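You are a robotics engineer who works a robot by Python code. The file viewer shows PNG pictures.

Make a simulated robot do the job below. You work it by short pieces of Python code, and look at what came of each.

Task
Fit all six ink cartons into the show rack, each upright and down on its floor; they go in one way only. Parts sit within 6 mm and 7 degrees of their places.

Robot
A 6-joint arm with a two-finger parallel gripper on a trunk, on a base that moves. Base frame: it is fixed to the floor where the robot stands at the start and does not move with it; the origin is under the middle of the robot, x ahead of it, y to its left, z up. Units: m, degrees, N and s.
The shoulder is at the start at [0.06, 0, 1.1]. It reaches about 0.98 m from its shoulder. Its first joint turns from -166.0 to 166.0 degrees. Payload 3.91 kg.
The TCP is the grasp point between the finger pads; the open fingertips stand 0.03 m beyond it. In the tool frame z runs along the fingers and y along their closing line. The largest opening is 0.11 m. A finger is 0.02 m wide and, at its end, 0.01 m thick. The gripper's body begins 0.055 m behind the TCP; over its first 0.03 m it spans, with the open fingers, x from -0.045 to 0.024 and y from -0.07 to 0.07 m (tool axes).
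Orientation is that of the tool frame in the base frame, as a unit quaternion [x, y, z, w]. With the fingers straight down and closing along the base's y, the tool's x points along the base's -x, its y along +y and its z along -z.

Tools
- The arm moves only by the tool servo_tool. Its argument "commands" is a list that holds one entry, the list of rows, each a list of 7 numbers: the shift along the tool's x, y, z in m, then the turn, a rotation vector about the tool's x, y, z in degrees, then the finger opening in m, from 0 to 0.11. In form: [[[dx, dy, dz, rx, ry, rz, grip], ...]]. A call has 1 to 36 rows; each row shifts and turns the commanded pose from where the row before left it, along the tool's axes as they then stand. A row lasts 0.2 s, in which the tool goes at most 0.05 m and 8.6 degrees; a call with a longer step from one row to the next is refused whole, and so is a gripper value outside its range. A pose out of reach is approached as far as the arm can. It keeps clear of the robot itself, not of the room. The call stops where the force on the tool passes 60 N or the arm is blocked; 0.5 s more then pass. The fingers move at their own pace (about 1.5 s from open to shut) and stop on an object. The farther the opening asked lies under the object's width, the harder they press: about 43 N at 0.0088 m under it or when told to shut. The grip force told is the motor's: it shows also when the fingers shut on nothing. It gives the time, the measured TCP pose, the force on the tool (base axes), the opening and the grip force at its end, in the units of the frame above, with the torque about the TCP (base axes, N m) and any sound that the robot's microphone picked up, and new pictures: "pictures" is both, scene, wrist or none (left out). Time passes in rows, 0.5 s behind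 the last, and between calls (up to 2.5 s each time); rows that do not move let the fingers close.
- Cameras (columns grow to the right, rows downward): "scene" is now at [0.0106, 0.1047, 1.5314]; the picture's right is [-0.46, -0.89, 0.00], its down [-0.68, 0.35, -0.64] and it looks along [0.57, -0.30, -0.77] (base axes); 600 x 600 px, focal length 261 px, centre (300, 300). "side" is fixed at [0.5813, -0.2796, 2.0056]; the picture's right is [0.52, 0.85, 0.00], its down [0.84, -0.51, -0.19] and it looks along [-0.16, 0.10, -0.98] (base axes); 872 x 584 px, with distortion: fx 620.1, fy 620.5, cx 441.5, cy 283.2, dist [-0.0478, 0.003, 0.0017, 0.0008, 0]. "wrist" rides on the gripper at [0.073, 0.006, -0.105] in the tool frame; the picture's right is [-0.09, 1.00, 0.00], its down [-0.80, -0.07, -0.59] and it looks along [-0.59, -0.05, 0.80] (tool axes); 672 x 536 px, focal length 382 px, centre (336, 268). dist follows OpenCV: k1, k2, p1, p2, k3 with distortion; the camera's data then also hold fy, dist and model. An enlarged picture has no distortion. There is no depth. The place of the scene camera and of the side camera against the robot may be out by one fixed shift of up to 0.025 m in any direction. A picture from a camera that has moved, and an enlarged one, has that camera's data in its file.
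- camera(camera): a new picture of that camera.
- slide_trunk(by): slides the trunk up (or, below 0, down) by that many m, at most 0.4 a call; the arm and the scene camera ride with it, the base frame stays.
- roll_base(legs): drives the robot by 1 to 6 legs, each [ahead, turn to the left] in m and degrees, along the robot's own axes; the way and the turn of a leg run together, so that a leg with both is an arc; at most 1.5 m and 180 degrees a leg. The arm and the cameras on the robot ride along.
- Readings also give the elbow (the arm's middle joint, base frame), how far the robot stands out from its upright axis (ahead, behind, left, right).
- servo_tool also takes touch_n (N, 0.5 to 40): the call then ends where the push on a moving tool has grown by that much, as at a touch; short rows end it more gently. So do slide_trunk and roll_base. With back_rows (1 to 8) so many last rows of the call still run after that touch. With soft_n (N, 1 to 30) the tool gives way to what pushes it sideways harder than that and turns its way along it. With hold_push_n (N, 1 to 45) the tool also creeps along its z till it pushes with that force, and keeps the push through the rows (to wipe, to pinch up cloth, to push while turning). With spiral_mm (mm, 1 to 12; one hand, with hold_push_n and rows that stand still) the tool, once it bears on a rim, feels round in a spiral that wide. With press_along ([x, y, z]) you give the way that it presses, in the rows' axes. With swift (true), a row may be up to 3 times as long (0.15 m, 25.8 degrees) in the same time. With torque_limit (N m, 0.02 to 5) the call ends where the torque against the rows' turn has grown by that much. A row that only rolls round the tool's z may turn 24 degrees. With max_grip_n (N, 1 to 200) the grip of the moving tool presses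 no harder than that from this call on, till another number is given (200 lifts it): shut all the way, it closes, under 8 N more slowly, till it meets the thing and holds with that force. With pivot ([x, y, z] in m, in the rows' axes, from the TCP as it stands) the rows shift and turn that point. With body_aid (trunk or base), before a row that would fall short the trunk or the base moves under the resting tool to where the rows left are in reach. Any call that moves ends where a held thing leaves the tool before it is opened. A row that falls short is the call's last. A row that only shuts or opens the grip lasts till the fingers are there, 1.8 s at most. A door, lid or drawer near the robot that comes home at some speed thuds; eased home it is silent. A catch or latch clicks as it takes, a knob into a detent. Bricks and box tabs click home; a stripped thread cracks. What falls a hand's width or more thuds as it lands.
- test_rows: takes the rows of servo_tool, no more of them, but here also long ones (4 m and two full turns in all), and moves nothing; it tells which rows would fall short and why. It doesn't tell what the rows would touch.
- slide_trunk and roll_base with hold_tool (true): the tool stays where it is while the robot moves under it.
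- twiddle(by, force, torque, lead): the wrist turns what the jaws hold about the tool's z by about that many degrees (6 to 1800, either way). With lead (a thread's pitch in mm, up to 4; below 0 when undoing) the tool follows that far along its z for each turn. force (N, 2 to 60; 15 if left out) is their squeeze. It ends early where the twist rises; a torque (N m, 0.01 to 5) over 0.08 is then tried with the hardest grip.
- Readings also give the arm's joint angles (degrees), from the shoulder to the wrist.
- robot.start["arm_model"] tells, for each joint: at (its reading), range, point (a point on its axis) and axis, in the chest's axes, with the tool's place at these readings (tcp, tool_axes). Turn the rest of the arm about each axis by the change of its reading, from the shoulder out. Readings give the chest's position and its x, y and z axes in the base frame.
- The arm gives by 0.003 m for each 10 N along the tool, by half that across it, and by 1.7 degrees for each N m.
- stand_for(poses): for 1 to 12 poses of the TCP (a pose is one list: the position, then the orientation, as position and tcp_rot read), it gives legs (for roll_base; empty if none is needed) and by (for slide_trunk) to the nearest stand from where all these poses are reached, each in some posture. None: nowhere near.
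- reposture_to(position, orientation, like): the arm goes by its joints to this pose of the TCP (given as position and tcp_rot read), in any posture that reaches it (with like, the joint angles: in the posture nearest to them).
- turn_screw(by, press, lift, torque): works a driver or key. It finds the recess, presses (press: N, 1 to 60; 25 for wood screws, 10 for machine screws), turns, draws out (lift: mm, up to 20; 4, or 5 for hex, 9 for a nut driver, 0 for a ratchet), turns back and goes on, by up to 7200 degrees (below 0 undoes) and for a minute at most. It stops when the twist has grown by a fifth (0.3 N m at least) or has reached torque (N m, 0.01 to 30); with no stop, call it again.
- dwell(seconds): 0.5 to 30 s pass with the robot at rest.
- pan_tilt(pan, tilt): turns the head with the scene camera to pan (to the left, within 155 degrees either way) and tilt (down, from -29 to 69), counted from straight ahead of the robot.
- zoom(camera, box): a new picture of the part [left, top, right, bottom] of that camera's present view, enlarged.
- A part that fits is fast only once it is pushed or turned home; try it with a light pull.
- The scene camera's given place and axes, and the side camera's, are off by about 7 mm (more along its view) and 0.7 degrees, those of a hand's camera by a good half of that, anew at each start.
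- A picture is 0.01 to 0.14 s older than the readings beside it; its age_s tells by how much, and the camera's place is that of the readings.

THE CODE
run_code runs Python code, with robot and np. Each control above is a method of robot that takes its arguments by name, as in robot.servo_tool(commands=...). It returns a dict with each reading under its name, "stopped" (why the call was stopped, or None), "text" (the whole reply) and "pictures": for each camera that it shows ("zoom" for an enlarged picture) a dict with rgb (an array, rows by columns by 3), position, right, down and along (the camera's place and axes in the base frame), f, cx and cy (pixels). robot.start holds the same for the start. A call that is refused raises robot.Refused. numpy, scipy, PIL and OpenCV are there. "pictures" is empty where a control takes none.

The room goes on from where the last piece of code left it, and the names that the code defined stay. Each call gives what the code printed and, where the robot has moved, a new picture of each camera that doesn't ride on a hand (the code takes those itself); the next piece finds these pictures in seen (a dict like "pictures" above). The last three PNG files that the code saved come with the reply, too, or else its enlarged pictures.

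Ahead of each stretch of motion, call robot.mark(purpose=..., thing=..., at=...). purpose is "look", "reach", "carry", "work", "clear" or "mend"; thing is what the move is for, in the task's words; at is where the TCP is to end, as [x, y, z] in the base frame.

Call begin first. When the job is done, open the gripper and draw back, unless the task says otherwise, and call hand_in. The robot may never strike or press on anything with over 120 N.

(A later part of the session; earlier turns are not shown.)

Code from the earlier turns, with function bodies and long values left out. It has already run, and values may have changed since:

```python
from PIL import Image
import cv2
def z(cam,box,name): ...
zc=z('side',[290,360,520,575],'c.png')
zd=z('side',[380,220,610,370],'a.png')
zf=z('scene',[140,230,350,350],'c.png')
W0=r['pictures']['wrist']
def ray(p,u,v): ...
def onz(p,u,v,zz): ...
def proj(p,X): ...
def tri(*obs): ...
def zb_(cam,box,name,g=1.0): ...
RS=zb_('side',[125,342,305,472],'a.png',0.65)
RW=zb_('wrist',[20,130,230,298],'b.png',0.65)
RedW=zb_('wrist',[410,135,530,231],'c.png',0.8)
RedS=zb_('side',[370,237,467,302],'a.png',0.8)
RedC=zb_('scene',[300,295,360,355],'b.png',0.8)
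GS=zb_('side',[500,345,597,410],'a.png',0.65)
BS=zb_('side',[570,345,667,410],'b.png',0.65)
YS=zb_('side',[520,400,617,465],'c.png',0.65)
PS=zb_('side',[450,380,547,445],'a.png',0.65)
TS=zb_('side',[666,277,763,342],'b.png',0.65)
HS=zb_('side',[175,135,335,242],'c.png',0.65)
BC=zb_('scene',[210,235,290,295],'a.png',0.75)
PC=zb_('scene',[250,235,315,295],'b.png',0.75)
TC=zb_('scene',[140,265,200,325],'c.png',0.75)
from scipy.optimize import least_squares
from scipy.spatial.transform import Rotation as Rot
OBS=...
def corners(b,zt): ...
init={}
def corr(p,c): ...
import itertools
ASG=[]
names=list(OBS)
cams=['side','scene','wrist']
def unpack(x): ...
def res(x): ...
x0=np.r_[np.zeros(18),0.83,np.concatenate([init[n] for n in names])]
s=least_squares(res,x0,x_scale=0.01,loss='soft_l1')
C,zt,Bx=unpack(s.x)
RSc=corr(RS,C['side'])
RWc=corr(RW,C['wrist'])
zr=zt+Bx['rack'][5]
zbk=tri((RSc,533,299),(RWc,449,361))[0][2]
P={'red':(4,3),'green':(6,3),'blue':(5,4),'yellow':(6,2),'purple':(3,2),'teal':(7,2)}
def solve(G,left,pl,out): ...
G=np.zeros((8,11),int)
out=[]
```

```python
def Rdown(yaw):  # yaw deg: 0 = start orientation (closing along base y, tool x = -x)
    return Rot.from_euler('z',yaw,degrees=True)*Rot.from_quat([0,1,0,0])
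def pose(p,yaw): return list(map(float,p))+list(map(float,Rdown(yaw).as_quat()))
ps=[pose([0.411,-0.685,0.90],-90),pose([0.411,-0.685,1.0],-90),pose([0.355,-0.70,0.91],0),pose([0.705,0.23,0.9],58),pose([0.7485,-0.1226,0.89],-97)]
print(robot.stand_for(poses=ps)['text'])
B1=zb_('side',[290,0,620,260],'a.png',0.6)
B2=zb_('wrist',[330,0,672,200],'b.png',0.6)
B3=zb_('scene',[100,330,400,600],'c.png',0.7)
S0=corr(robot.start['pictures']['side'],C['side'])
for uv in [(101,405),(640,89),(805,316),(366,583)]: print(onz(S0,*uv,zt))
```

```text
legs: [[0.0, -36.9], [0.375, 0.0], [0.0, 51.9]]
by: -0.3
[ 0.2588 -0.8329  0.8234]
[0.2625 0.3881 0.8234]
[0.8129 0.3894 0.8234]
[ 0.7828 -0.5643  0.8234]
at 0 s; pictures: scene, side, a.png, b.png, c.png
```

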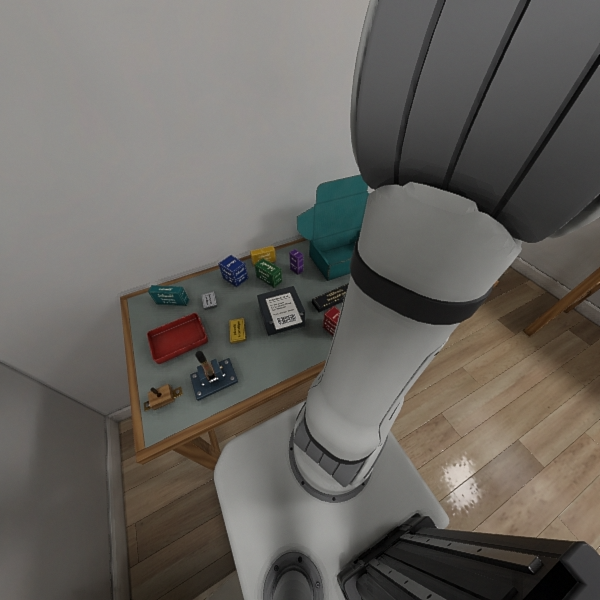

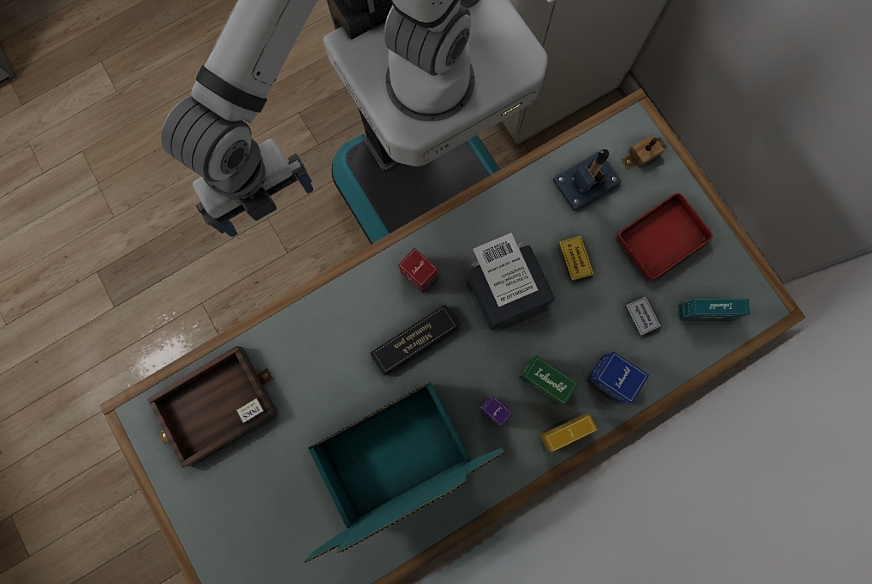

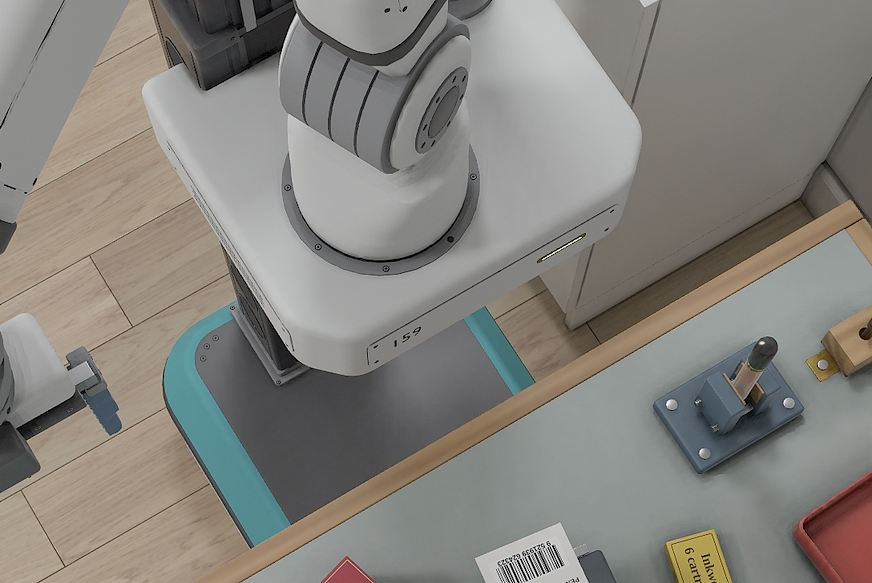

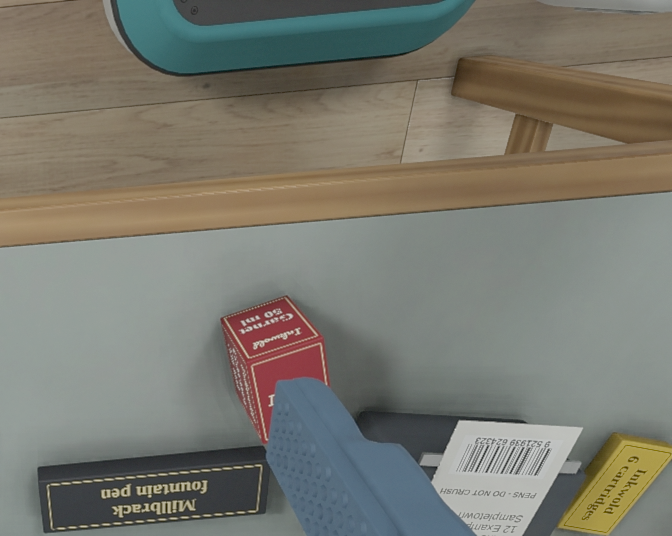

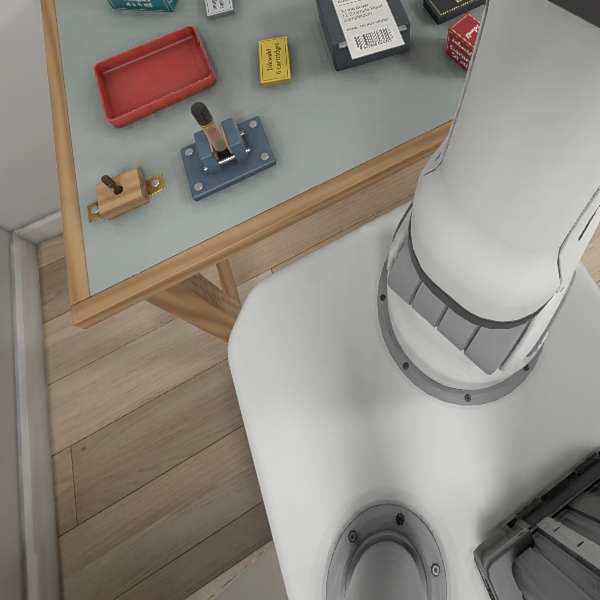

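```python
AM=robot.start['arm_model']
JI=[0,1,3,4,5,6]
def fk(q,chest=np.array([0,0,1.1]),hd=0,pts=False):
    R=np.eye(3);t=np.zeros(3);PP=[]
    for k,i in enumerate(JI):
        a=np.array(AM['axis'][i]);a=a/np.linalg.norm(a);p=np.array(AM['point'][i])
        PP.append(R@p+t)
        Ri=Rot.from_rotvec(a*np.radians(q[k]-AM['at'][i])).as_matrix()
        t=R@(p-Ri@p)+t;R=R@Ri
    Rh=Rot.from_euler('z',hd,degrees=True).as_matrix()
    pos=Rh@(R@np.array(AM['tcp'])+t)+chest;Rt=Rh@R@np.array(AM['tool_axes']).T
    if pts: return pos,Rt,[Rh@p+chest for p in PP]
    return pos,Rt
lo=np.array([AM['range'][i][0] for i in JI]);hi=np.array([AM['range'][i][1] for i in JI])
def ik(p,R,q0,chest=np.array([0,0,1.1]),hd=0):
    def f(q):
        a,b=fk(q,chest,hd);return np.r_[a-p,0.2*Rot.from_matrix(b@R.T).as_rotvec()]
    s=least_squares(f,np.clip(q0,lo+.01,hi-.01),bounds=(lo,hi));return s.x,np.linalg.norm(s.fun)
q0=np.array([AM['at'][i] for i in JI])
for p in ps:
    print(p[:3],*ik(np.array(p[:3]),Rot.from_quat(p[3:]).as_matrix(),q0))
B1c=corr(B1,C['side']);B2c=corr(B2,C['wrist']);B3c=corr(B3,C['scene'])
print('cab',onz(B1c,571,330,0),onz(B1c,800,200,0),onz(B1c,541,280,0))
print('chest top',[onz(B1c,*uv,0.94) for uv in [(142,88),(290,320),(350,340),(620,190),(640,130),(550,0)]])
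print('base',[onz(B1c,*uv,0.2) for uv in [(165,380),(190,325),(250,545),(535,385)]])
print('base w',[onz(B2c,*uv,0.1) for uv in [(110,20),(175,75),(400,52),(470,5)]])
print('leg',onz(B2c,455,95,0),onz(B2c,460,58,0.0))
W0c=corr(W0,C['wrist'])
print('leg r',onz(W0c,210,75,0),onz(W0c,205,63,0))
```

```text
[0.411, -0.685, 0.9] [62.8722 78.6782 22.8022 -0.0024 78.5225 27.131 ] 6.394240449729272e-10
[0.411, -0.685, 1.0] [62.8722 76.8294 11.2281 -0.0029 91.4946 27.1315] 0.0022071325898686584
[0.355, -0.7, 0.91] [ 67.1521  73.0404  32.9601  -0.0021  74.0023 -67.1491] 1.2996456781898505e-08
[0.705, 0.23, 0.9] [-19.6215  57.6115  66.7221  -0.001   55.6693 -38.3766] 8.61814790093179e-09
[0.7485, -0.1226, 0.89] [10.0983 60.737  61.8941 -0.0011 57.3718 86.9037] 8.50514179039402e-12
cab [-0.0142  0.3785  0.    ] [-0.0083  0.803   0.    ] [-0.108   0.3836  0.    ]
chest top [array([-0.1011, -0.1261,  0.94  ]), array([ 0.1431, -0.1259,  0.94  ]), array([ 0.1835, -0.0932,  0.94  ]), array([0.1876, 0.1655, 0.94  ]), array([0.1508, 0.2096, 0.94  ]), array([0.0091, 0.2111, 0.94  ])]
base [array([-0.1849, -0.2045,  0.2   ]), array([-0.2369, -0.1351,  0.2   ]), array([ 0.0787, -0.2231,  0.2   ]), array([0.088 , 0.2257, 0.2   ])]
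base w [array([ 0.2048, -0.2201,  0.1   ]), array([ 0.2754, -0.1316,  0.1   ]), array([0.2743, 0.1707, 0.1   ]), array([0.2287, 0.2508, 0.1   ])]
leg [0.3484 0.3086 0.    ] [0.3003 0.3035 0.    ]
leg r [ 0.3296 -0.7504  0.    ] [ 0.2961 -0.7563  0.    ]
at 0 s; pictures: none, as the robot has not moved
```

```python
L1=zb_('scene',[280,165,400,285],'a.png',0.7)
L2=zb_('side',[400,370,560,477],'b.png',0.6)
L3=zb_('scene',[60,260,260,460],'c.png',0.7)
print('wall',onz(B3c,35,245,0),onz(B3c,60,232,0),onz(B3c,50,450,0))
```

```text
wall [0.8091 0.804  0.    ] [0.8138 0.7408 0.    ] [0.3344 0.804  0.    ]
at 0 s; pictures: a.png, b.png, c.png
```

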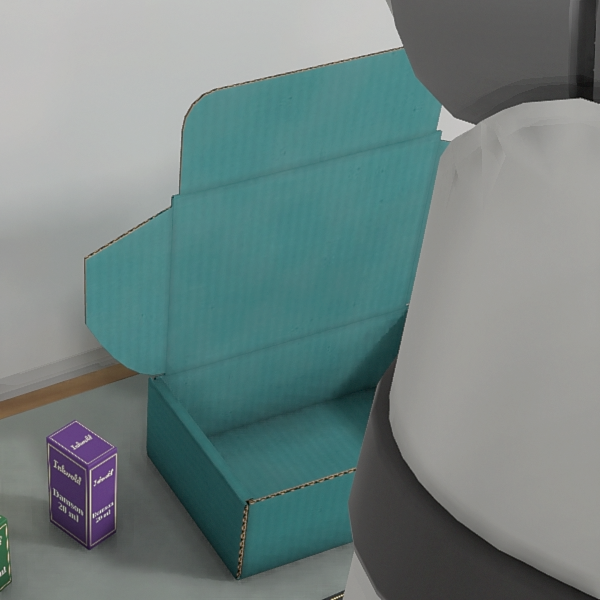

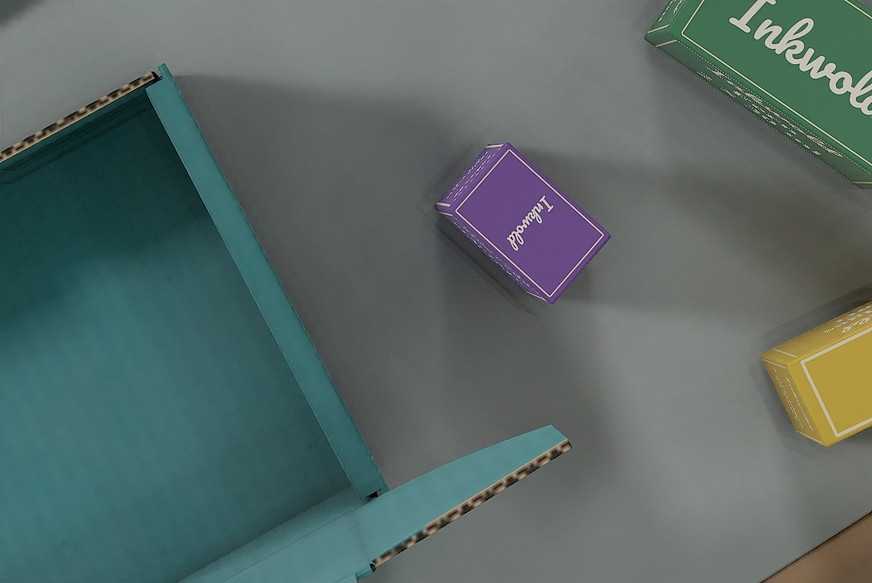

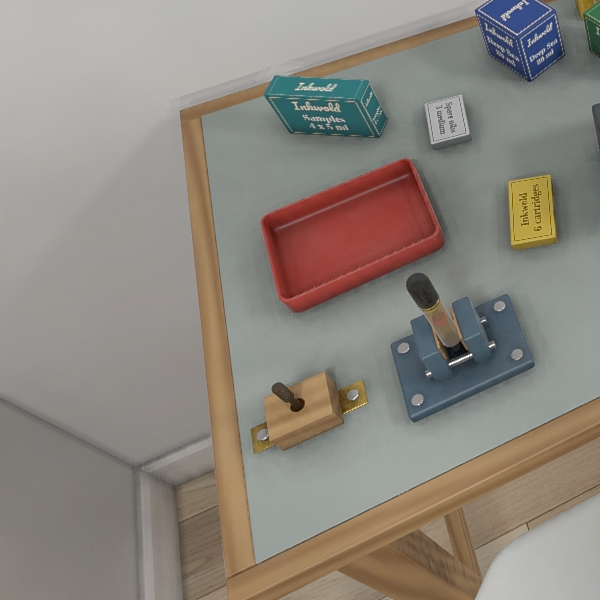

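```python
L1c=corr(L1,C['scene']);L2c=corr(L2,C['side']);HSc=corr(HS,C['side']);L3c=corr(L3,C['scene'])
print('ear top',tri((L1c,85,258),(L2c,570,443)));print('ear bot',tri((L1c,85,322),(L2c,552,425)))
print('ear root',tri((L1c,172,207),(L2c,372,567)))
print('box corner',tri((L1c,243,503),(L2c,163,65)))
print('lid top',tri((L1c,205,93),(corr(zc,C['side']),598,325)))
for uv in [(100,265),(140,350),(215,450),(640,210),(590,110),(520,28)]: print(uv,onz(HSc,*uv,1.194+0.10),onz(HSc,*uv,1.194+0.08))
print('dark',[onz(HSc,*uv,1.194+0.06) for uv in [(255,485),(668,250)]])
print('tips',[onz(HSc,*uv,1.194-0.03) for uv in [(347,538),(725,322)]])
print('printer',tri((corr(zd,C['side']),662,307),(corr(zf,C['scene']),335,315)))
print('lever',tri((corr(B1,C['side']),765,343),(L3c,418,282)))
print('wall',onz(L3c,178,487,0),onz(L3c,212,472,0), 'skirt top',onz(L3c,140,467,0.09),onz(L3c,210,438,0.09))
```

```text
ear top (array([ 0.698 , -0.2428,  1.0154]), [0.0004, 0.0004])
ear bot (array([ 0.6969, -0.242 ,  0.9654]), [0.0008, 0.0008])
ear root (array([ 0.6949, -0.307 ,  1.0368]), [0.0005, 0.0005])
box corner (array([ 0.5456, -0.2851,  0.9005]), [0.0009, 0.0009])
lid top (array([ 0.6883, -0.3176,  1.1157]), [0.0042, 0.0042])
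(100, 265) [ 0.2162 -0.4044  1.294 ] [ 0.2055 -0.4079  1.274 ]
(140, 350) [ 0.2381 -0.4059  1.294 ] [ 0.2281 -0.4094  1.274 ]
(215, 450) [ 0.2668 -0.4025  1.294 ] [ 0.2576 -0.4059  1.274 ]
(640, 210) [ 0.267  -0.2974  1.294 ] [ 0.2578 -0.2978  1.274 ]
(590, 110) [ 0.2408 -0.2956  1.294 ] [ 0.2308 -0.2959  1.274 ]
(520, 28) [ 0.2157 -0.2995  1.294 ] [ 0.205  -0.2999  1.274 ]
dark [array([ 0.2606, -0.4054,  1.254 ]), array([ 0.2605, -0.2973,  1.254 ])]
tips [array([ 0.2453, -0.4067,  1.164 ]), array([ 0.2454, -0.2958,  1.164 ])]
printer (array([ 0.5372, -0.0203,  0.8973]), [0.0003, 0.0003])
lever (array([0.3688, 0.178 , 0.9721]), [0.0009, 0.0009])
wall [0.8055 0.7951 0.    ] [0.8046 0.7382 0.    ] skirt top [0.8237 0.8099 0.09  ] [0.8201 0.6981 0.09  ]
at 0 s; pictures: none, as the robot has not moved
```

```python
FL=zb_('wrist',[140,190,260,286],'a.png',0.7)
FR=zb_('wrist',[440,175,560,271],'b.png',0.7)
FS=zb_('side',[185,145,330,242],'c.png',0.7)
print(tri((W0,222,244),(HSc,347,538)),tri((W0,465,232),(HSc,725,322)))
```

```text
(array([ 0.2384, -0.4088,  1.147 ]), [0.0004, 0.0004]) (array([ 0.2398, -0.2961,  1.1503]), [0.0002, 0.0002])
at 0 s; pictures: a.png, b.png, c.png
```

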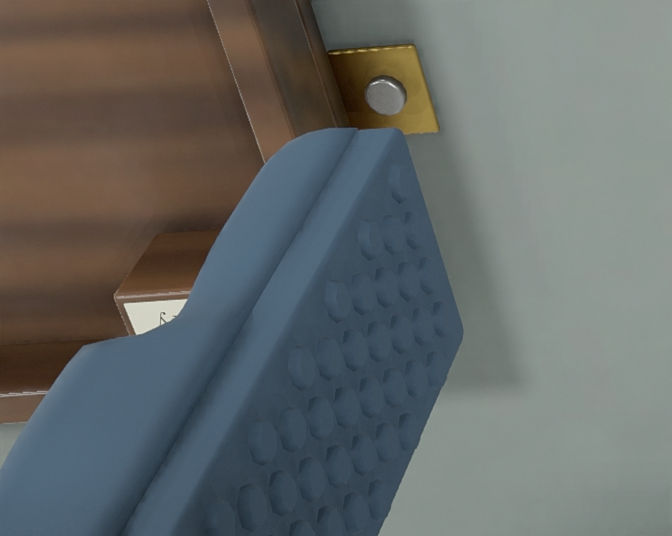

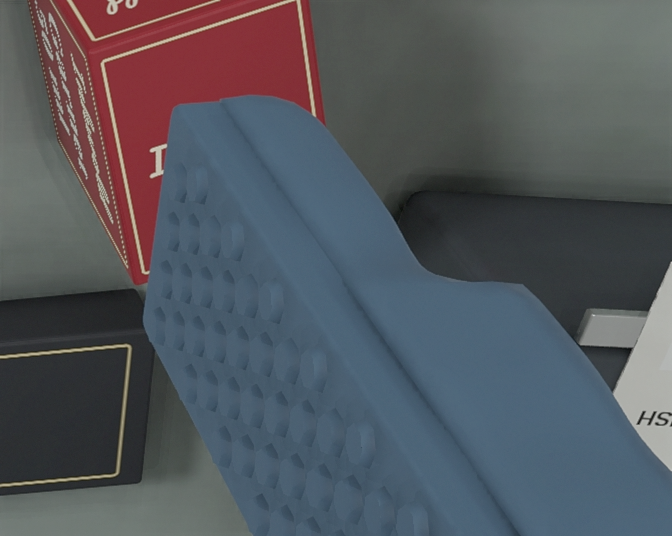

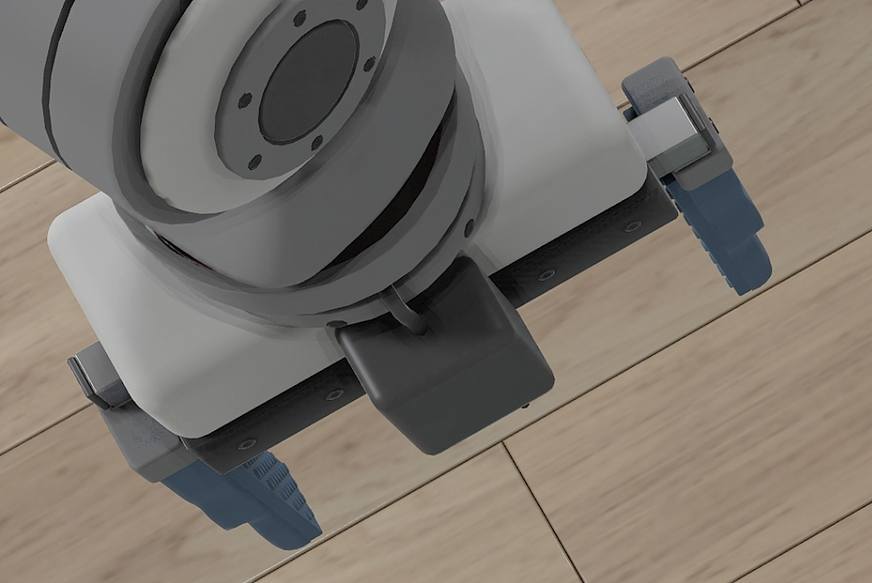

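```python
P0=np.array(robot.start['position']);R0=Rot.from_quat(robot.start['tcp_rot']).as_matrix()
g=0.0555
FP=[(FL,'wrist',[0.0095,-g,0.0295],(400,129)),(FL,'wrist',[-0.0095,-g,0.0295],(464,332)),
    (FR,'wrist',[0.0095,g,0.0295],(172,105)),(FR,'wrist',[-0.0095,g,0.0295],(143,320)),
    (FS,'side',[-0.0095,-g,0.0295],(322,534)),(FS,'side',[-0.0095,g,0.0295],(740,296))]
def res2(x):
    C,zt,Bx=unpack(x);r=[]
    for n,p,cam,uv,a,b in ASG:
        T,B=corners(Bx[n],zt)
        r.append(((proj(corr(p,C[cam]),np.r_[T[list(a)],B[list(b)]])-uv)/2).ravel())
    for p,cam,X,uv in FP: r.append((proj(corr(p,C[cam]),P0+R0@X)-uv)/(6 if cam=='wrist' else 3))
    r+= [C['side'][:3]/0.015,C['side'][3:]/0.008,C['scene'][:3]/0.015,C['scene'][3:]/0.008,C['wrist'][:3]/0.008,C['wrist'][3:]/0.005,(C['side'][:3]-C['scene'][:3])/0.01]
    return np.concatenate(r)
s2=least_squares(res2,s.x,x_scale=0.01,loss='soft_l1')
C,zt,Bx=unpack(s2.x)
print(np.sqrt(np.mean(s2.fun**2)),np.abs(s2.fun).max(),zt,s2.fun[-33:])
for c in cams:print(c,C[c][:3],np.degrees(C[c][3:]))
for n in names:print(n,Bx[n][:2],round(np.degrees(Bx[n][2]),1),Bx[n][3:]*1000)
B1c=corr(B1,C['side']);B3c=corr(B3,C['scene']);FSc=corr(FS,C['side'])
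print('ring',[onz(B1c,*uv,0.945) for uv in [(288,188),(318,247),(386,269),(451,239),(473,177)]])
print('ring',[onz(B3c,*uv,0.945) for uv in [(383,298),(405,365),(468,398),(528,368)]])
```

```text
0.637226925242945 4.848996011174819 0.8413290059747434 [ 0.0586  0.0982 -0.141   0.1402 -0.0418 -0.2113 -0.1375  0.0462  0.4838
 -0.3272 -0.2451 -0.0186 -0.6906 -0.3593 -1.114  -0.0019  0.3938 -0.4554
 -0.6555 -0.1998 -0.4775  0.4585  0.8443 -0.2446 -1.288  -0.0631  1.7827
  0.4991  0.7174  0.7887 -0.0525 -0.2393 -0.9547]
side [-0.0104 -0.0054 -0.0167] [-0.0009  0.1805 -0.2087]
scene [-0.0098 -0.003  -0.0072] [ 0.2102  0.387  -0.1121]
wrist [-0.0103 -0.0005  0.0143] [0.143  0.2055 0.2259]
red [ 0.3467 -0.1982] 15.6 [57.769  42.7372 68.7011]
green [ 0.6368 -0.1058] 23.7 [87.0844 43.1031 62.1453]
blue [0.6975 0.0009] 23.9 [72.53   57.7084 73.2854]
yellow [ 0.7319 -0.1245] -96.8 [87.6359 27.9741 55.0452]
purple [ 0.6321 -0.2137] 16.7 [42.7573 27.9123 80.8618]
teal [0.6887 0.2239] 58.5 [102.8997  28.2751  64.6377]
rack [ 0.3605 -0.6427] 89.7 [183.5492 138.7532  30.0835]
ring [array([ 0.0269, -0.0678,  0.945 ]), array([ 0.0851, -0.0737,  0.945 ]), array([ 0.131 , -0.0362,  0.945 ]), array([0.1364, 0.0232, 0.945 ]), array([0.0989, 0.0681, 0.945 ])]
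ring [array([0.0966, 0.0705, 0.945 ]), array([0.0391, 0.0766, 0.945 ]), array([-0.0079,  0.0386,  0.945 ]), array([-0.0147, -0.0214,  0.945 ])]
at 0 s; pictures: none, as the robot has not moved
```

```python
from scipy.interpolate import PchipInterpolator, CubicSpline
from scipy.spatial.transform import Slerp
def camR(p): return np.array([p['right'],p['down'],p['along']]).T
Rw0=camR(W0)
WC=np.r_[Rw0.T@C['wrist'][:3],Rw0.T@C['wrist'][3:]]   # wrist correction in the camera's own frame
def wcorr(p,wc=None):
    wc=WC if wc is None else wc
    R=camR(p);return corr(p,np.r_[R@wc[:3],R@wc[3:]])
def Rtool(yaw,tilt=0): return Rdown(yaw)*Rot.from_euler('y',tilt,degrees=True)
ST={'r':robot.start}
def upd(r):
    ST['r']=r
    R=Rot.from_quat(r['tcp_rot']);M=R.as_matrix()
    print('t',r['time'],'pos',np.array(r['position']),'yaw %.2f'%np.degrees(np.arctan2(-M[0,1],M[1,1])),'zax',M[:,2],'F',r['ft_force'],'T',r['ft_torque'],'w',r['grip_width'],r['gripper_force'],'q',r['joint angles'],'stop',r['stopped'])
    return r
def cur():
    r=ST['r'];return np.array(r['position']),Rot.from_quat(r['tcp_rot'])
def rows_from(poses,grips,start=None):
    p,R=cur() if start is None else start;rows=[]
    for (p2,R2),g in zip(poses,grips):
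        rows.append([*map(float,R.inv().apply(p2-p)),*map(float,np.degrees((R.inv()*R2).as_rotvec())),float(g)]);p,R=p2,R2
    return rows
def path(way,v=0.04,w=7.5,blend=0.04,ramp=3):
    """way: list of (pos,yaw,tilt,grip), first = start. Corner-rounded polyline with eased speed."""
    A=np.array([[*p,y,t,g] for p,y,t,g in way],float)
    cost=lambda d: np.maximum(np.linalg.norm(d[...,:3],axis=-1)/v,np.hypot(d[...,3],d[...,4])/w)
    pts=[A[0]]
    for i in range(1,len(A)-1):
        la=np.linalg.norm(A[i,:3]-A[i-1,:3]);lb=np.linalg.norm(A[i+1,:3]-A[i,:3])
        a=A[i]+(A[i-1]-A[i])*min(0.5,blend/la);b=A[i]+(A[i+1]-A[i])*min(0.5,blend/lb)
        for u in np.linspace(0,1,15): pts.append((1-u)**2*a+2*u*(1-u)*A[i]+u*u*b)
    pts.append(A[-1]);pts=np.array(pts)
    s=np.r_[0,np.cumsum(cost(np.diff(pts,axis=0))+1e-9)]
    n=max(2,int(np.ceil(s[-1])))
    while True:
        k=np.arange(1,n+1);sp=np.minimum(1,np.minimum(k,n+1-k)/ramp)
        if sp.sum()>=s[-1]:break
        n+=1
    u=np.cumsum(sp)/sp.sum()*s[-1]
    Q=np.array([np.interp(u,s,pts[:,j]) for j in range(6)]).T
    return [(q[:3],Rtool(q[3],q[4])) for q in Q],Q[:,5],Q
def onx(p,u,v,xx):
    o,d=ray(p,u,v);return o+d*(xx-o[0])/d[0]
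print('chest top',[onz(B1c,*uv,0.94) for uv in [(290,320),(350,335),(500,255),(620,185),(640,130)]])
print('chest bottom',onx(B1c,365,375,0.18),onx(B1c,500,300,0.18),onx(B1c,610,235,0.18))
S0=corr(robot.start['pictures']['side'],C['side'])
for uv in [(101,405),(640,89),(805,316)]: print(onz(S0,*uv,zt))
L1c=corr(L1,C['scene']);L2c=corr(L2,C['side'])
print('ear',tri((L1c,85,258),(L2c,570,443)),tri((L1c,85,322),(L2c,552,425)),tri((L1c,172,207),(L2c,372,567)))
```

```text
chest top [array([ 0.126 , -0.1251,  0.94  ]), array([ 0.1628, -0.0901,  0.94  ]), array([0.1676, 0.0516, 0.94  ]), array([0.1669, 0.1703, 0.94  ]), array([0.1337, 0.2121, 0.94  ])]
chest bottom [ 0.18   -0.0881  0.8874] [0.18   0.0484 0.8802] [0.18   0.1617 0.8828]
[ 0.2473 -0.8272  0.8413]
[0.2512 0.3807 0.8413]
[0.7956 0.3819 0.8413]
ear (array([ 0.6819, -0.2433,  1.0312]), [0.0004, 0.0004]) (array([ 0.6808, -0.2427,  0.9818]), [0.0008, 0.0008]) (array([ 0.6788, -0.3069,  1.0524]), [0.0004, 0.0004])
at 0 s; pictures: none, as the robot has not moved
```

```python
tx,ty=Bx['teal'][:2]
robot.mark(purpose='reach',thing='teal ink carton',at=[float(tx),float(ty),0.909])
r=upd(robot.roll_base(legs=[[0.045,-8]]))
print(r['robot x, y, heading'],r['chest position'],r['chest axes'])
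def yaw_of(R,near=0):
    M=R.as_matrix();y=np.degrees(np.arctan2(-M[0,1],M[1,1]));return y+360*np.round((near-y)/360)
p,R=cur()
ps_,gs,Q=path([(p,yaw_of(R),0,0.11),([tx-0.03,ty-0.04,1.03],55,0,0.064),([tx,ty,0.972],58.5,0,0.06)],blend=0.06)
rows=rows_from(ps_,gs);print(len(rows),robot.test_rows(commands=[rows])['text'])
```

```text
t 1.3 pos [ 0.2181 -0.3785  1.1931] yaw -7.34 zax [ 0.0001  0.002  -1.    ] F [0.4, -0.3, 0.3] T [0.01, 0.02, -0.02] w 0.1097 0.0 q [65.6, -1.3, 0.0, 112.9, 0.0, 68.4, -65.6] stop None
[0.045, -0.0028, -7.5] [0.0445, -0.0002, 1.0998] [[0.9917, -0.1287, -0.0006], [0.1287, 0.9917, 0.0], [0.0006, 0.0, 1.0]]
23 every row is in reach
at 1 s; pictures: scene, side
```

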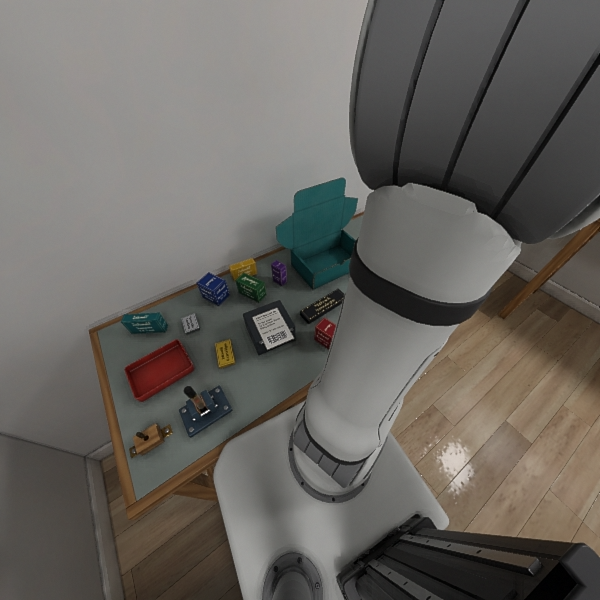

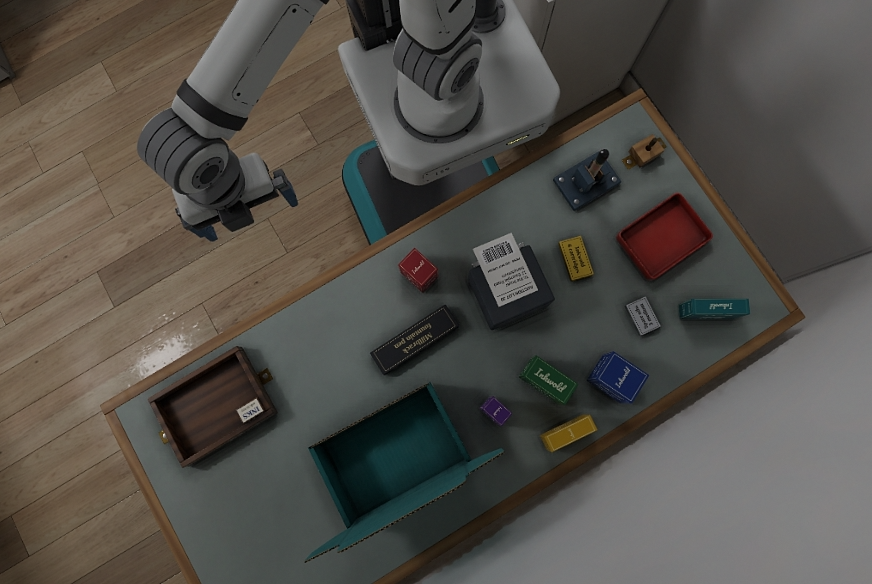

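```python
W1=robot.camera(camera='wrist')['pictures']['wrist']
RW1=zb_('wrist',[20,110,260,302],'c.png',0.65)
r=upd(robot.servo_tool(commands=[rows],pictures='wrist'))
print(r['chest position'])
W2=r['pictures']['wrist']
def overlay(p,pc,boxes,name,g=0.75,extra=()):
    im=np.ascontiguousarray((255*(p['rgb']/255.)**g).astype(np.uint8))
    for T,B in boxes:
        a=proj(pc,T);b=proj(pc,B)
        for i in range(4):
            for u,v,col in((a[i],a[(i+1)%4],(255,0,0)),(b[i],b[(i+1)%4],(255,255,0)),(a[i],b[i],(255,128,0))):
                cv2.line(im,tuple(int(c*16) for c in u),tuple(int(c*16) for c in v),col,1,cv2.LINE_AA,4)
    Image.fromarray(im).save(name)
TW=zb_('wrist',[186,80,486,320],'a.png',0.75)
overlay(W2,wcorr(W2),[corners(Bx['teal'],zt)],'b.png')
```

```text
t 6.7 pos [0.6897 0.2224 0.9716] yaw 58.57 zax [-0.0008 -0.0027 -1.    ] F [-0.3, -1.0, -1.0] T [-0.01, 0.0, 0.01] w 0.0601 0.1 q [-29.0, 43.9, 0.0, 81.7, -0.3, 54.4, -36.8] stop None
[0.044, -0.0002, 1.0997]
at 7 s; pictures: scene, side, c.png, a.png, b.png
```

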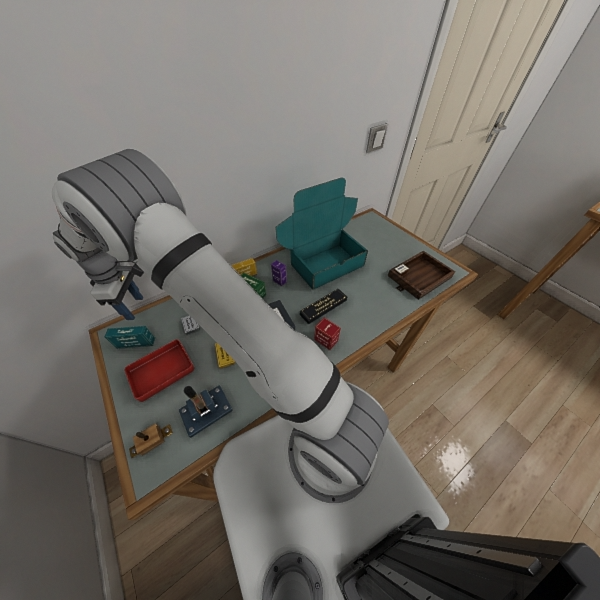

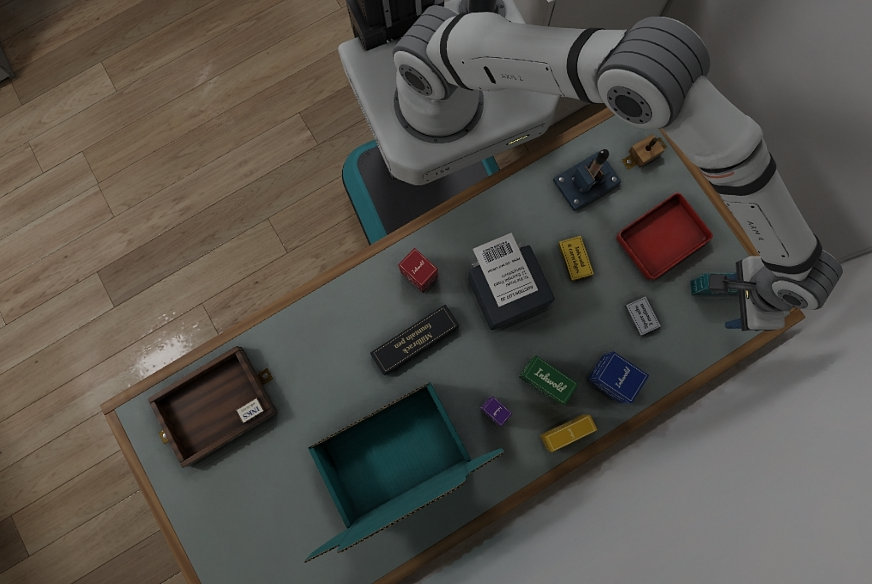

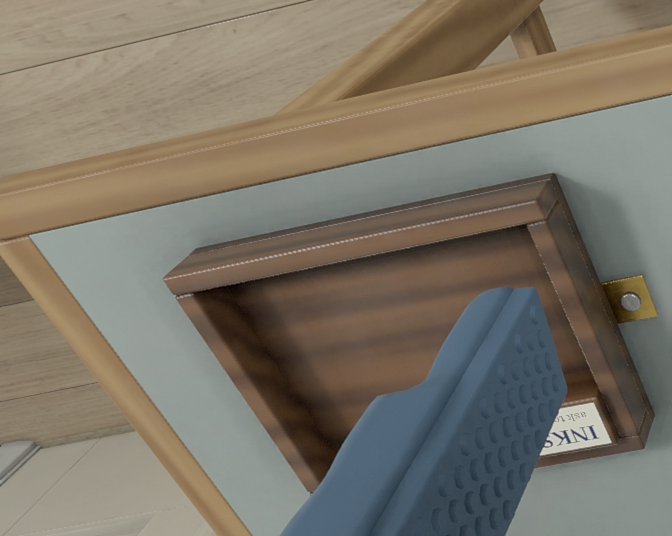

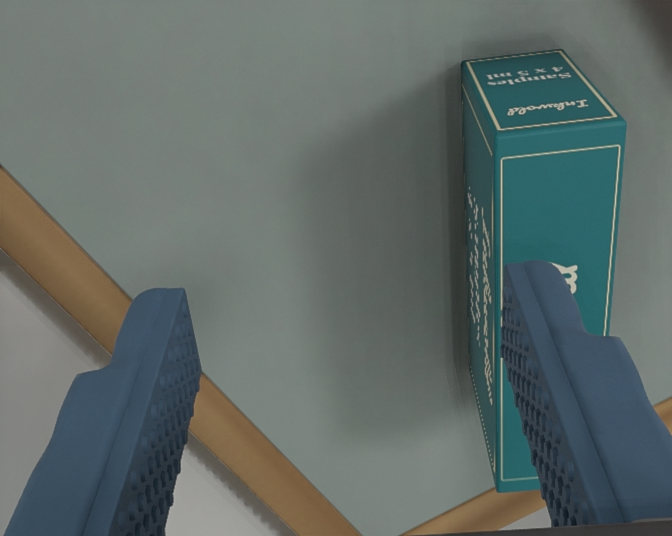

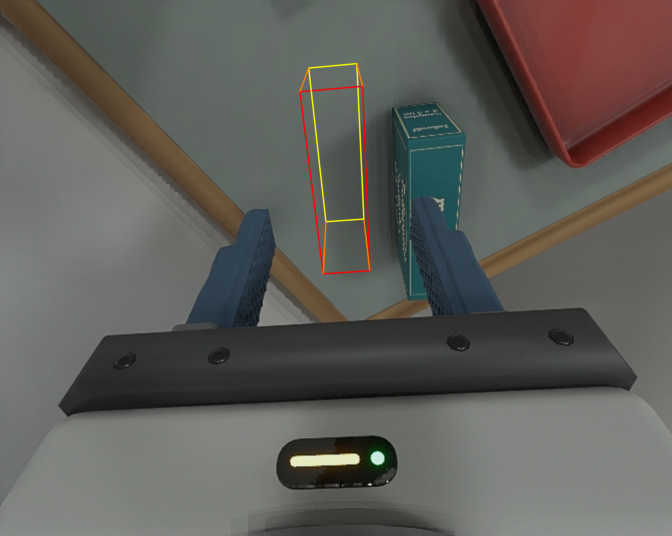

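```python
print(r['text'])
TS2=zb_('side',[675,255,772,320],'a.png',0.65)
TC2=zb_('scene',[95,300,165,370],'b.png',0.75)
d=cv2.absdiff(seen['side']['rgb'],robot.start['pictures']['side']['rgb'])
Image.fromarray(np.clip(d.astype(int)*4,0,255).astype(np.uint8)).save('c.png')
TWc=wcorr(TW)
for uv in [(496,137),(627,121),(497,492)]: print(onz(TWc,*uv,zt+0.0646))
for uv in [(461,62),(563,49)]: print(onz(TWc,*uv,zt))
```

```text
time: 6.7
position: [0.6897, 0.2224, 0.9716]
tcp_rot: [-0.489, 0.872, -0.001, -0.001]
ft_force: [-0.3, -1.0, -1.0]
ft_torque: [-0.01, 0.0, 0.01]
grip_width: 0.0601
gripper_force: 0.1
joint angles: [-29.0, 43.9, 0.0, 81.7, -0.3, 54.4, -36.8]
elbow: [0.3876, 0.1048, 1.3606]
joints allow a turn about the tool's z of: [210.0, -130.0]
trunk travel left (down, up): [-0.525, 0.085]
robot x, y, heading: [0.045, -0.0028, -7.5]
stands out: [0.67, 0.26, 0.359, 0.263]
chest position: [0.044, -0.0002, 1.0997]
chest axes: [[0.9916, -0.129, -0.0001], [0.129, 0.9916, 0.0], [0.0001, 0.0, 1.0]]
head pan, tilt: [-27.5, 50.1]
[0.6458 0.221  0.9059]
[0.6214 0.2346 0.9059]
[0.6965 0.3099 0.9059]
[0.6459 0.2209 0.8413]
[0.6214 0.2346 0.8413]
at 7 s; pictures: a.png, b.png, c.png
```

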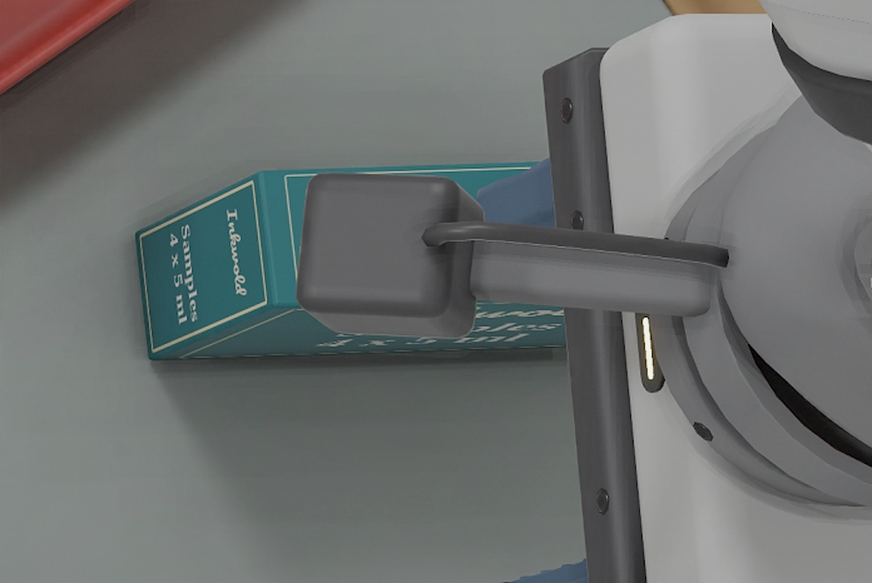

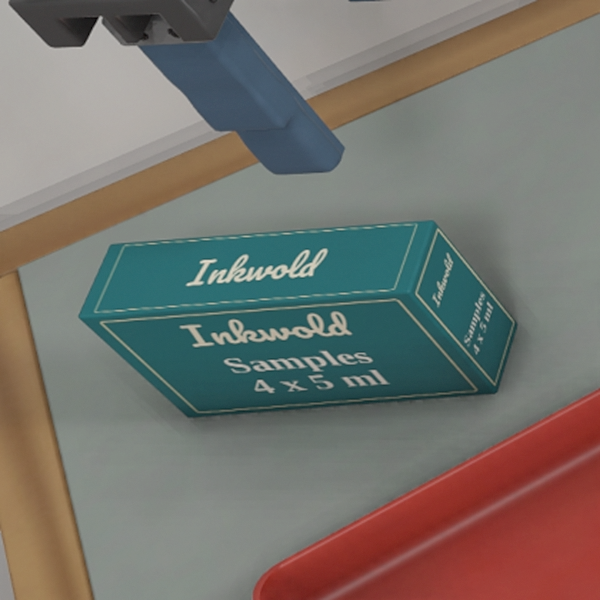

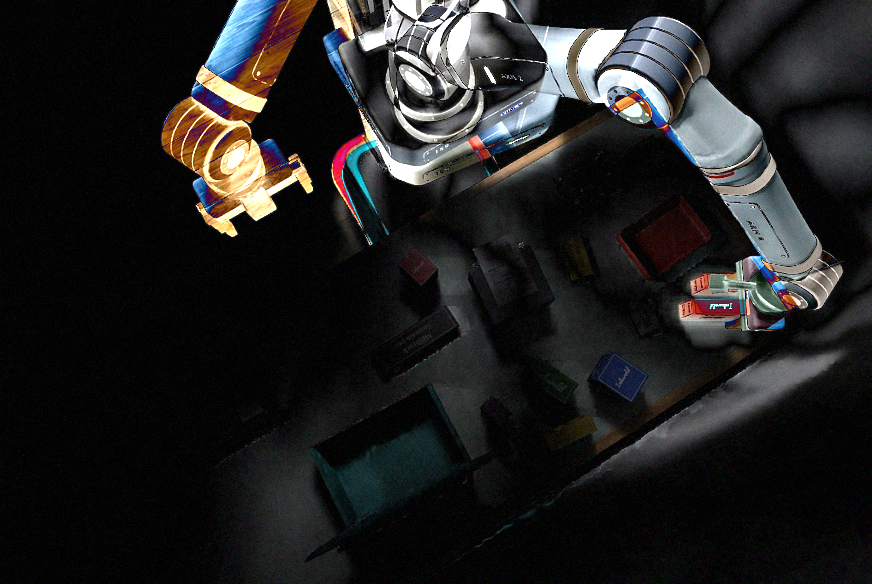

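```python
def fitbox(obs,b0,z0,free=(0,1,2),verbose=True):
    """obs: list of (corrected cam, top pts, bottom pts); params: cx,cy,yaw,L,W,H,z0"""
    x0=np.r_[b0,z0].astype(float);free=list(free);asg=[]
    T,B=corners(x0[:6],x0[6])
    for pc,top,bot in obs:
        pt=proj(pc,T);pb=proj(pc,B);best=None
        for a in itertools.permutations(range(4),len(top)):
            for b in itertools.permutations(range(4),len(bot)):
                d=np.r_[pt[list(a)],pb[list(b)]]-np.array(list(top)+list(bot));e=((d-d.mean(0))**2).sum()+0.1*(d**2).sum()
                if best is None or e<best[0]:best=(e,list(a),list(b))
        asg.append(best[1:])
    def f(v):
        x=x0.copy();x[free]=v;T,B=corners(x[:6],x[6])
        return np.concatenate([(proj(pc,np.r_[T[a],B[b]])-np.array(list(top)+list(bot))).ravel() for (pc,top,bot),(a,b) in zip(obs,asg)])
    s=least_squares(f,x0[free],x_scale=0.01);x=x0.copy();x[free]=s.x
    if verbose: print('xy',x[:2],'yaw %.2f'%np.degrees(x[2]),'dims',x[3:6]*1000,'z0 %.4f'%x[6],'rms %.2f'%np.sqrt(np.mean(s.fun**2)))
    return x
b0=np.r_[0.659,0.2723,np.radians(60.3),Bx['teal'][3:]]
xs=fitbox([(corr(TS2,C['side']),[(259,171),(273,308)],[(135,233),(149,360)])],b0,zt)
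xw=fitbox([(TWc,[(496,137),(627,121),(497,492)],[(461,62),(563,49)])],b0,zt)
p,R=cur();tx,ty=xw[:2];yw=np.degrees(xw[2])
zg=zt+0.0646+0.003
robot.mark(purpose='reach',thing='teal ink carton',at=[float(tx),float(ty),float(zg)])
ps_,gs,Q=path([(p,yaw_of(R),0,0.06),([tx,ty,0.96],yw,0,0.06),([tx,ty,zg],yw,0,0.06)],v=0.022,blend=0.018,ramp=2)
print(Q)
r=upd(robot.servo_tool(commands=[rows_from(ps_,gs)],pictures='wrist'))
W3=r['pictures']['wrist']
overlay(W3,wcorr(W3),[corners(xw[:6],zt)],'a.png')
```

```text
xy [0.6628 0.2706] yaw 59.88 dims [102.8997  28.2751  64.6377] z0 0.8413 rms 0.88
xy [0.659  0.2725] yaw 60.41 dims [102.8997  28.2751  64.6377] z0 0.8413 rms 0.61
[[ 0.6843  0.2312  0.9696 58.8914  0.      0.06  ]
 [ 0.6735  0.2489  0.9655 59.5428  0.      0.06  ]
 [ 0.663   0.266   0.9594 60.1724  0.      0.06  ]
 [ 0.659   0.2725  0.9406 60.412   0.      0.06  ]
 [ 0.659   0.2725  0.9195 60.412   0.      0.06  ]
 [ 0.659   0.2725  0.9089 60.412   0.      0.06  ]]
t 8.4 pos [0.6579 0.2729 0.9112] yaw 60.26 zax [-0.0045 -0.0003 -1.    ] F [-0.2, -0.6, 0.1] T [-0.02, 0.0, -0.04] w 0.0601 0.0 q [-34.4, 48.3, 0.0, 84.3, 0.1, 47.7, -33.4] stop None
at 8 s; pictures: scene, side, a.png
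```

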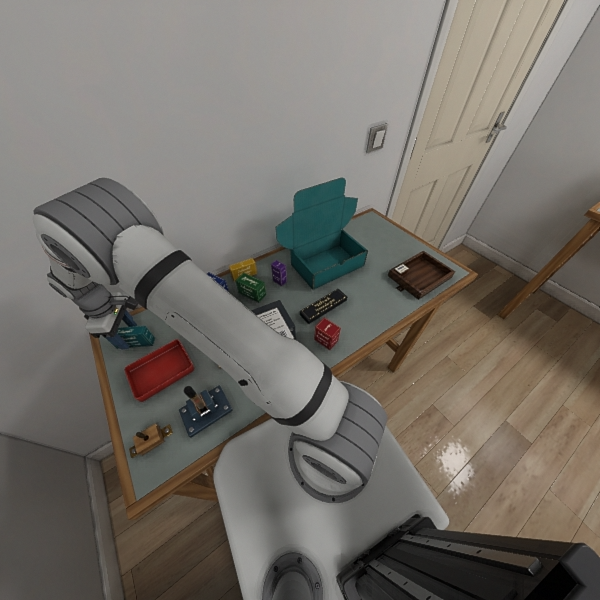

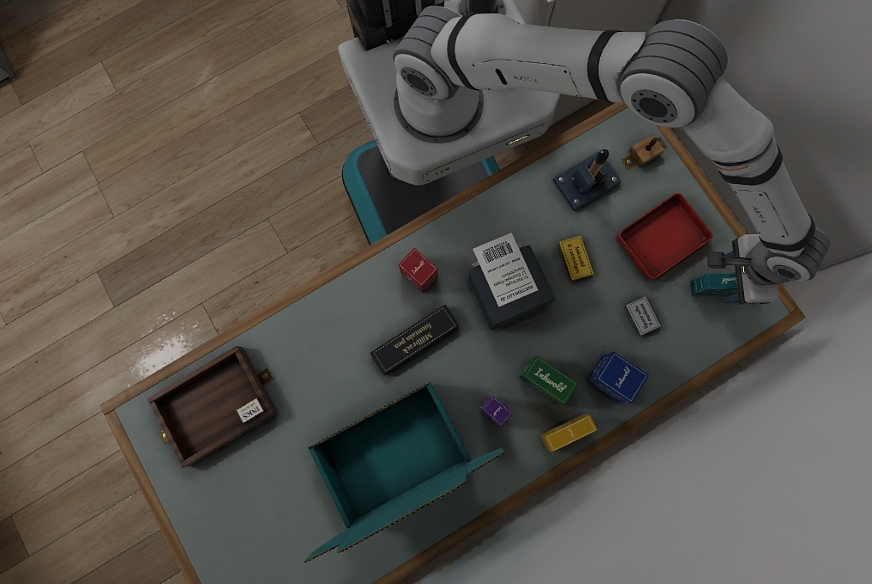

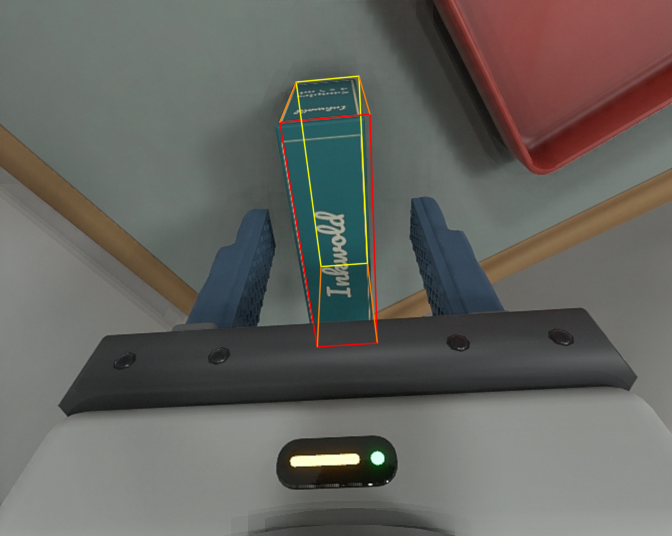

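```python
r=upd(robot.servo_tool(commands=[[[0,0,0,0,0,0,0.0]]],max_grip_n=22,pictures='wrist'))
W4=r['pictures']['wrist'];P4=cur()
H4=zb_('wrist',[170,60,510,332],'a.png',0.75)
H4b=zb_('wrist',[265,62,385,158],'b.png',0.75)
```

```text
t 10.2 pos [0.6587 0.2737 0.911 ] yaw 60.36 zax [ 0.0045  0.0003 -1.    ] F [-0.3, -0.3, 1.0] T [0.03, 0.01, -0.02] w 0.0276 18.6 q [-34.4, 48.0, 0.0, 84.7, 0.0, 47.1, -33.3] stop None
at 10 s; pictures: scene, side, a.png, b.png
```

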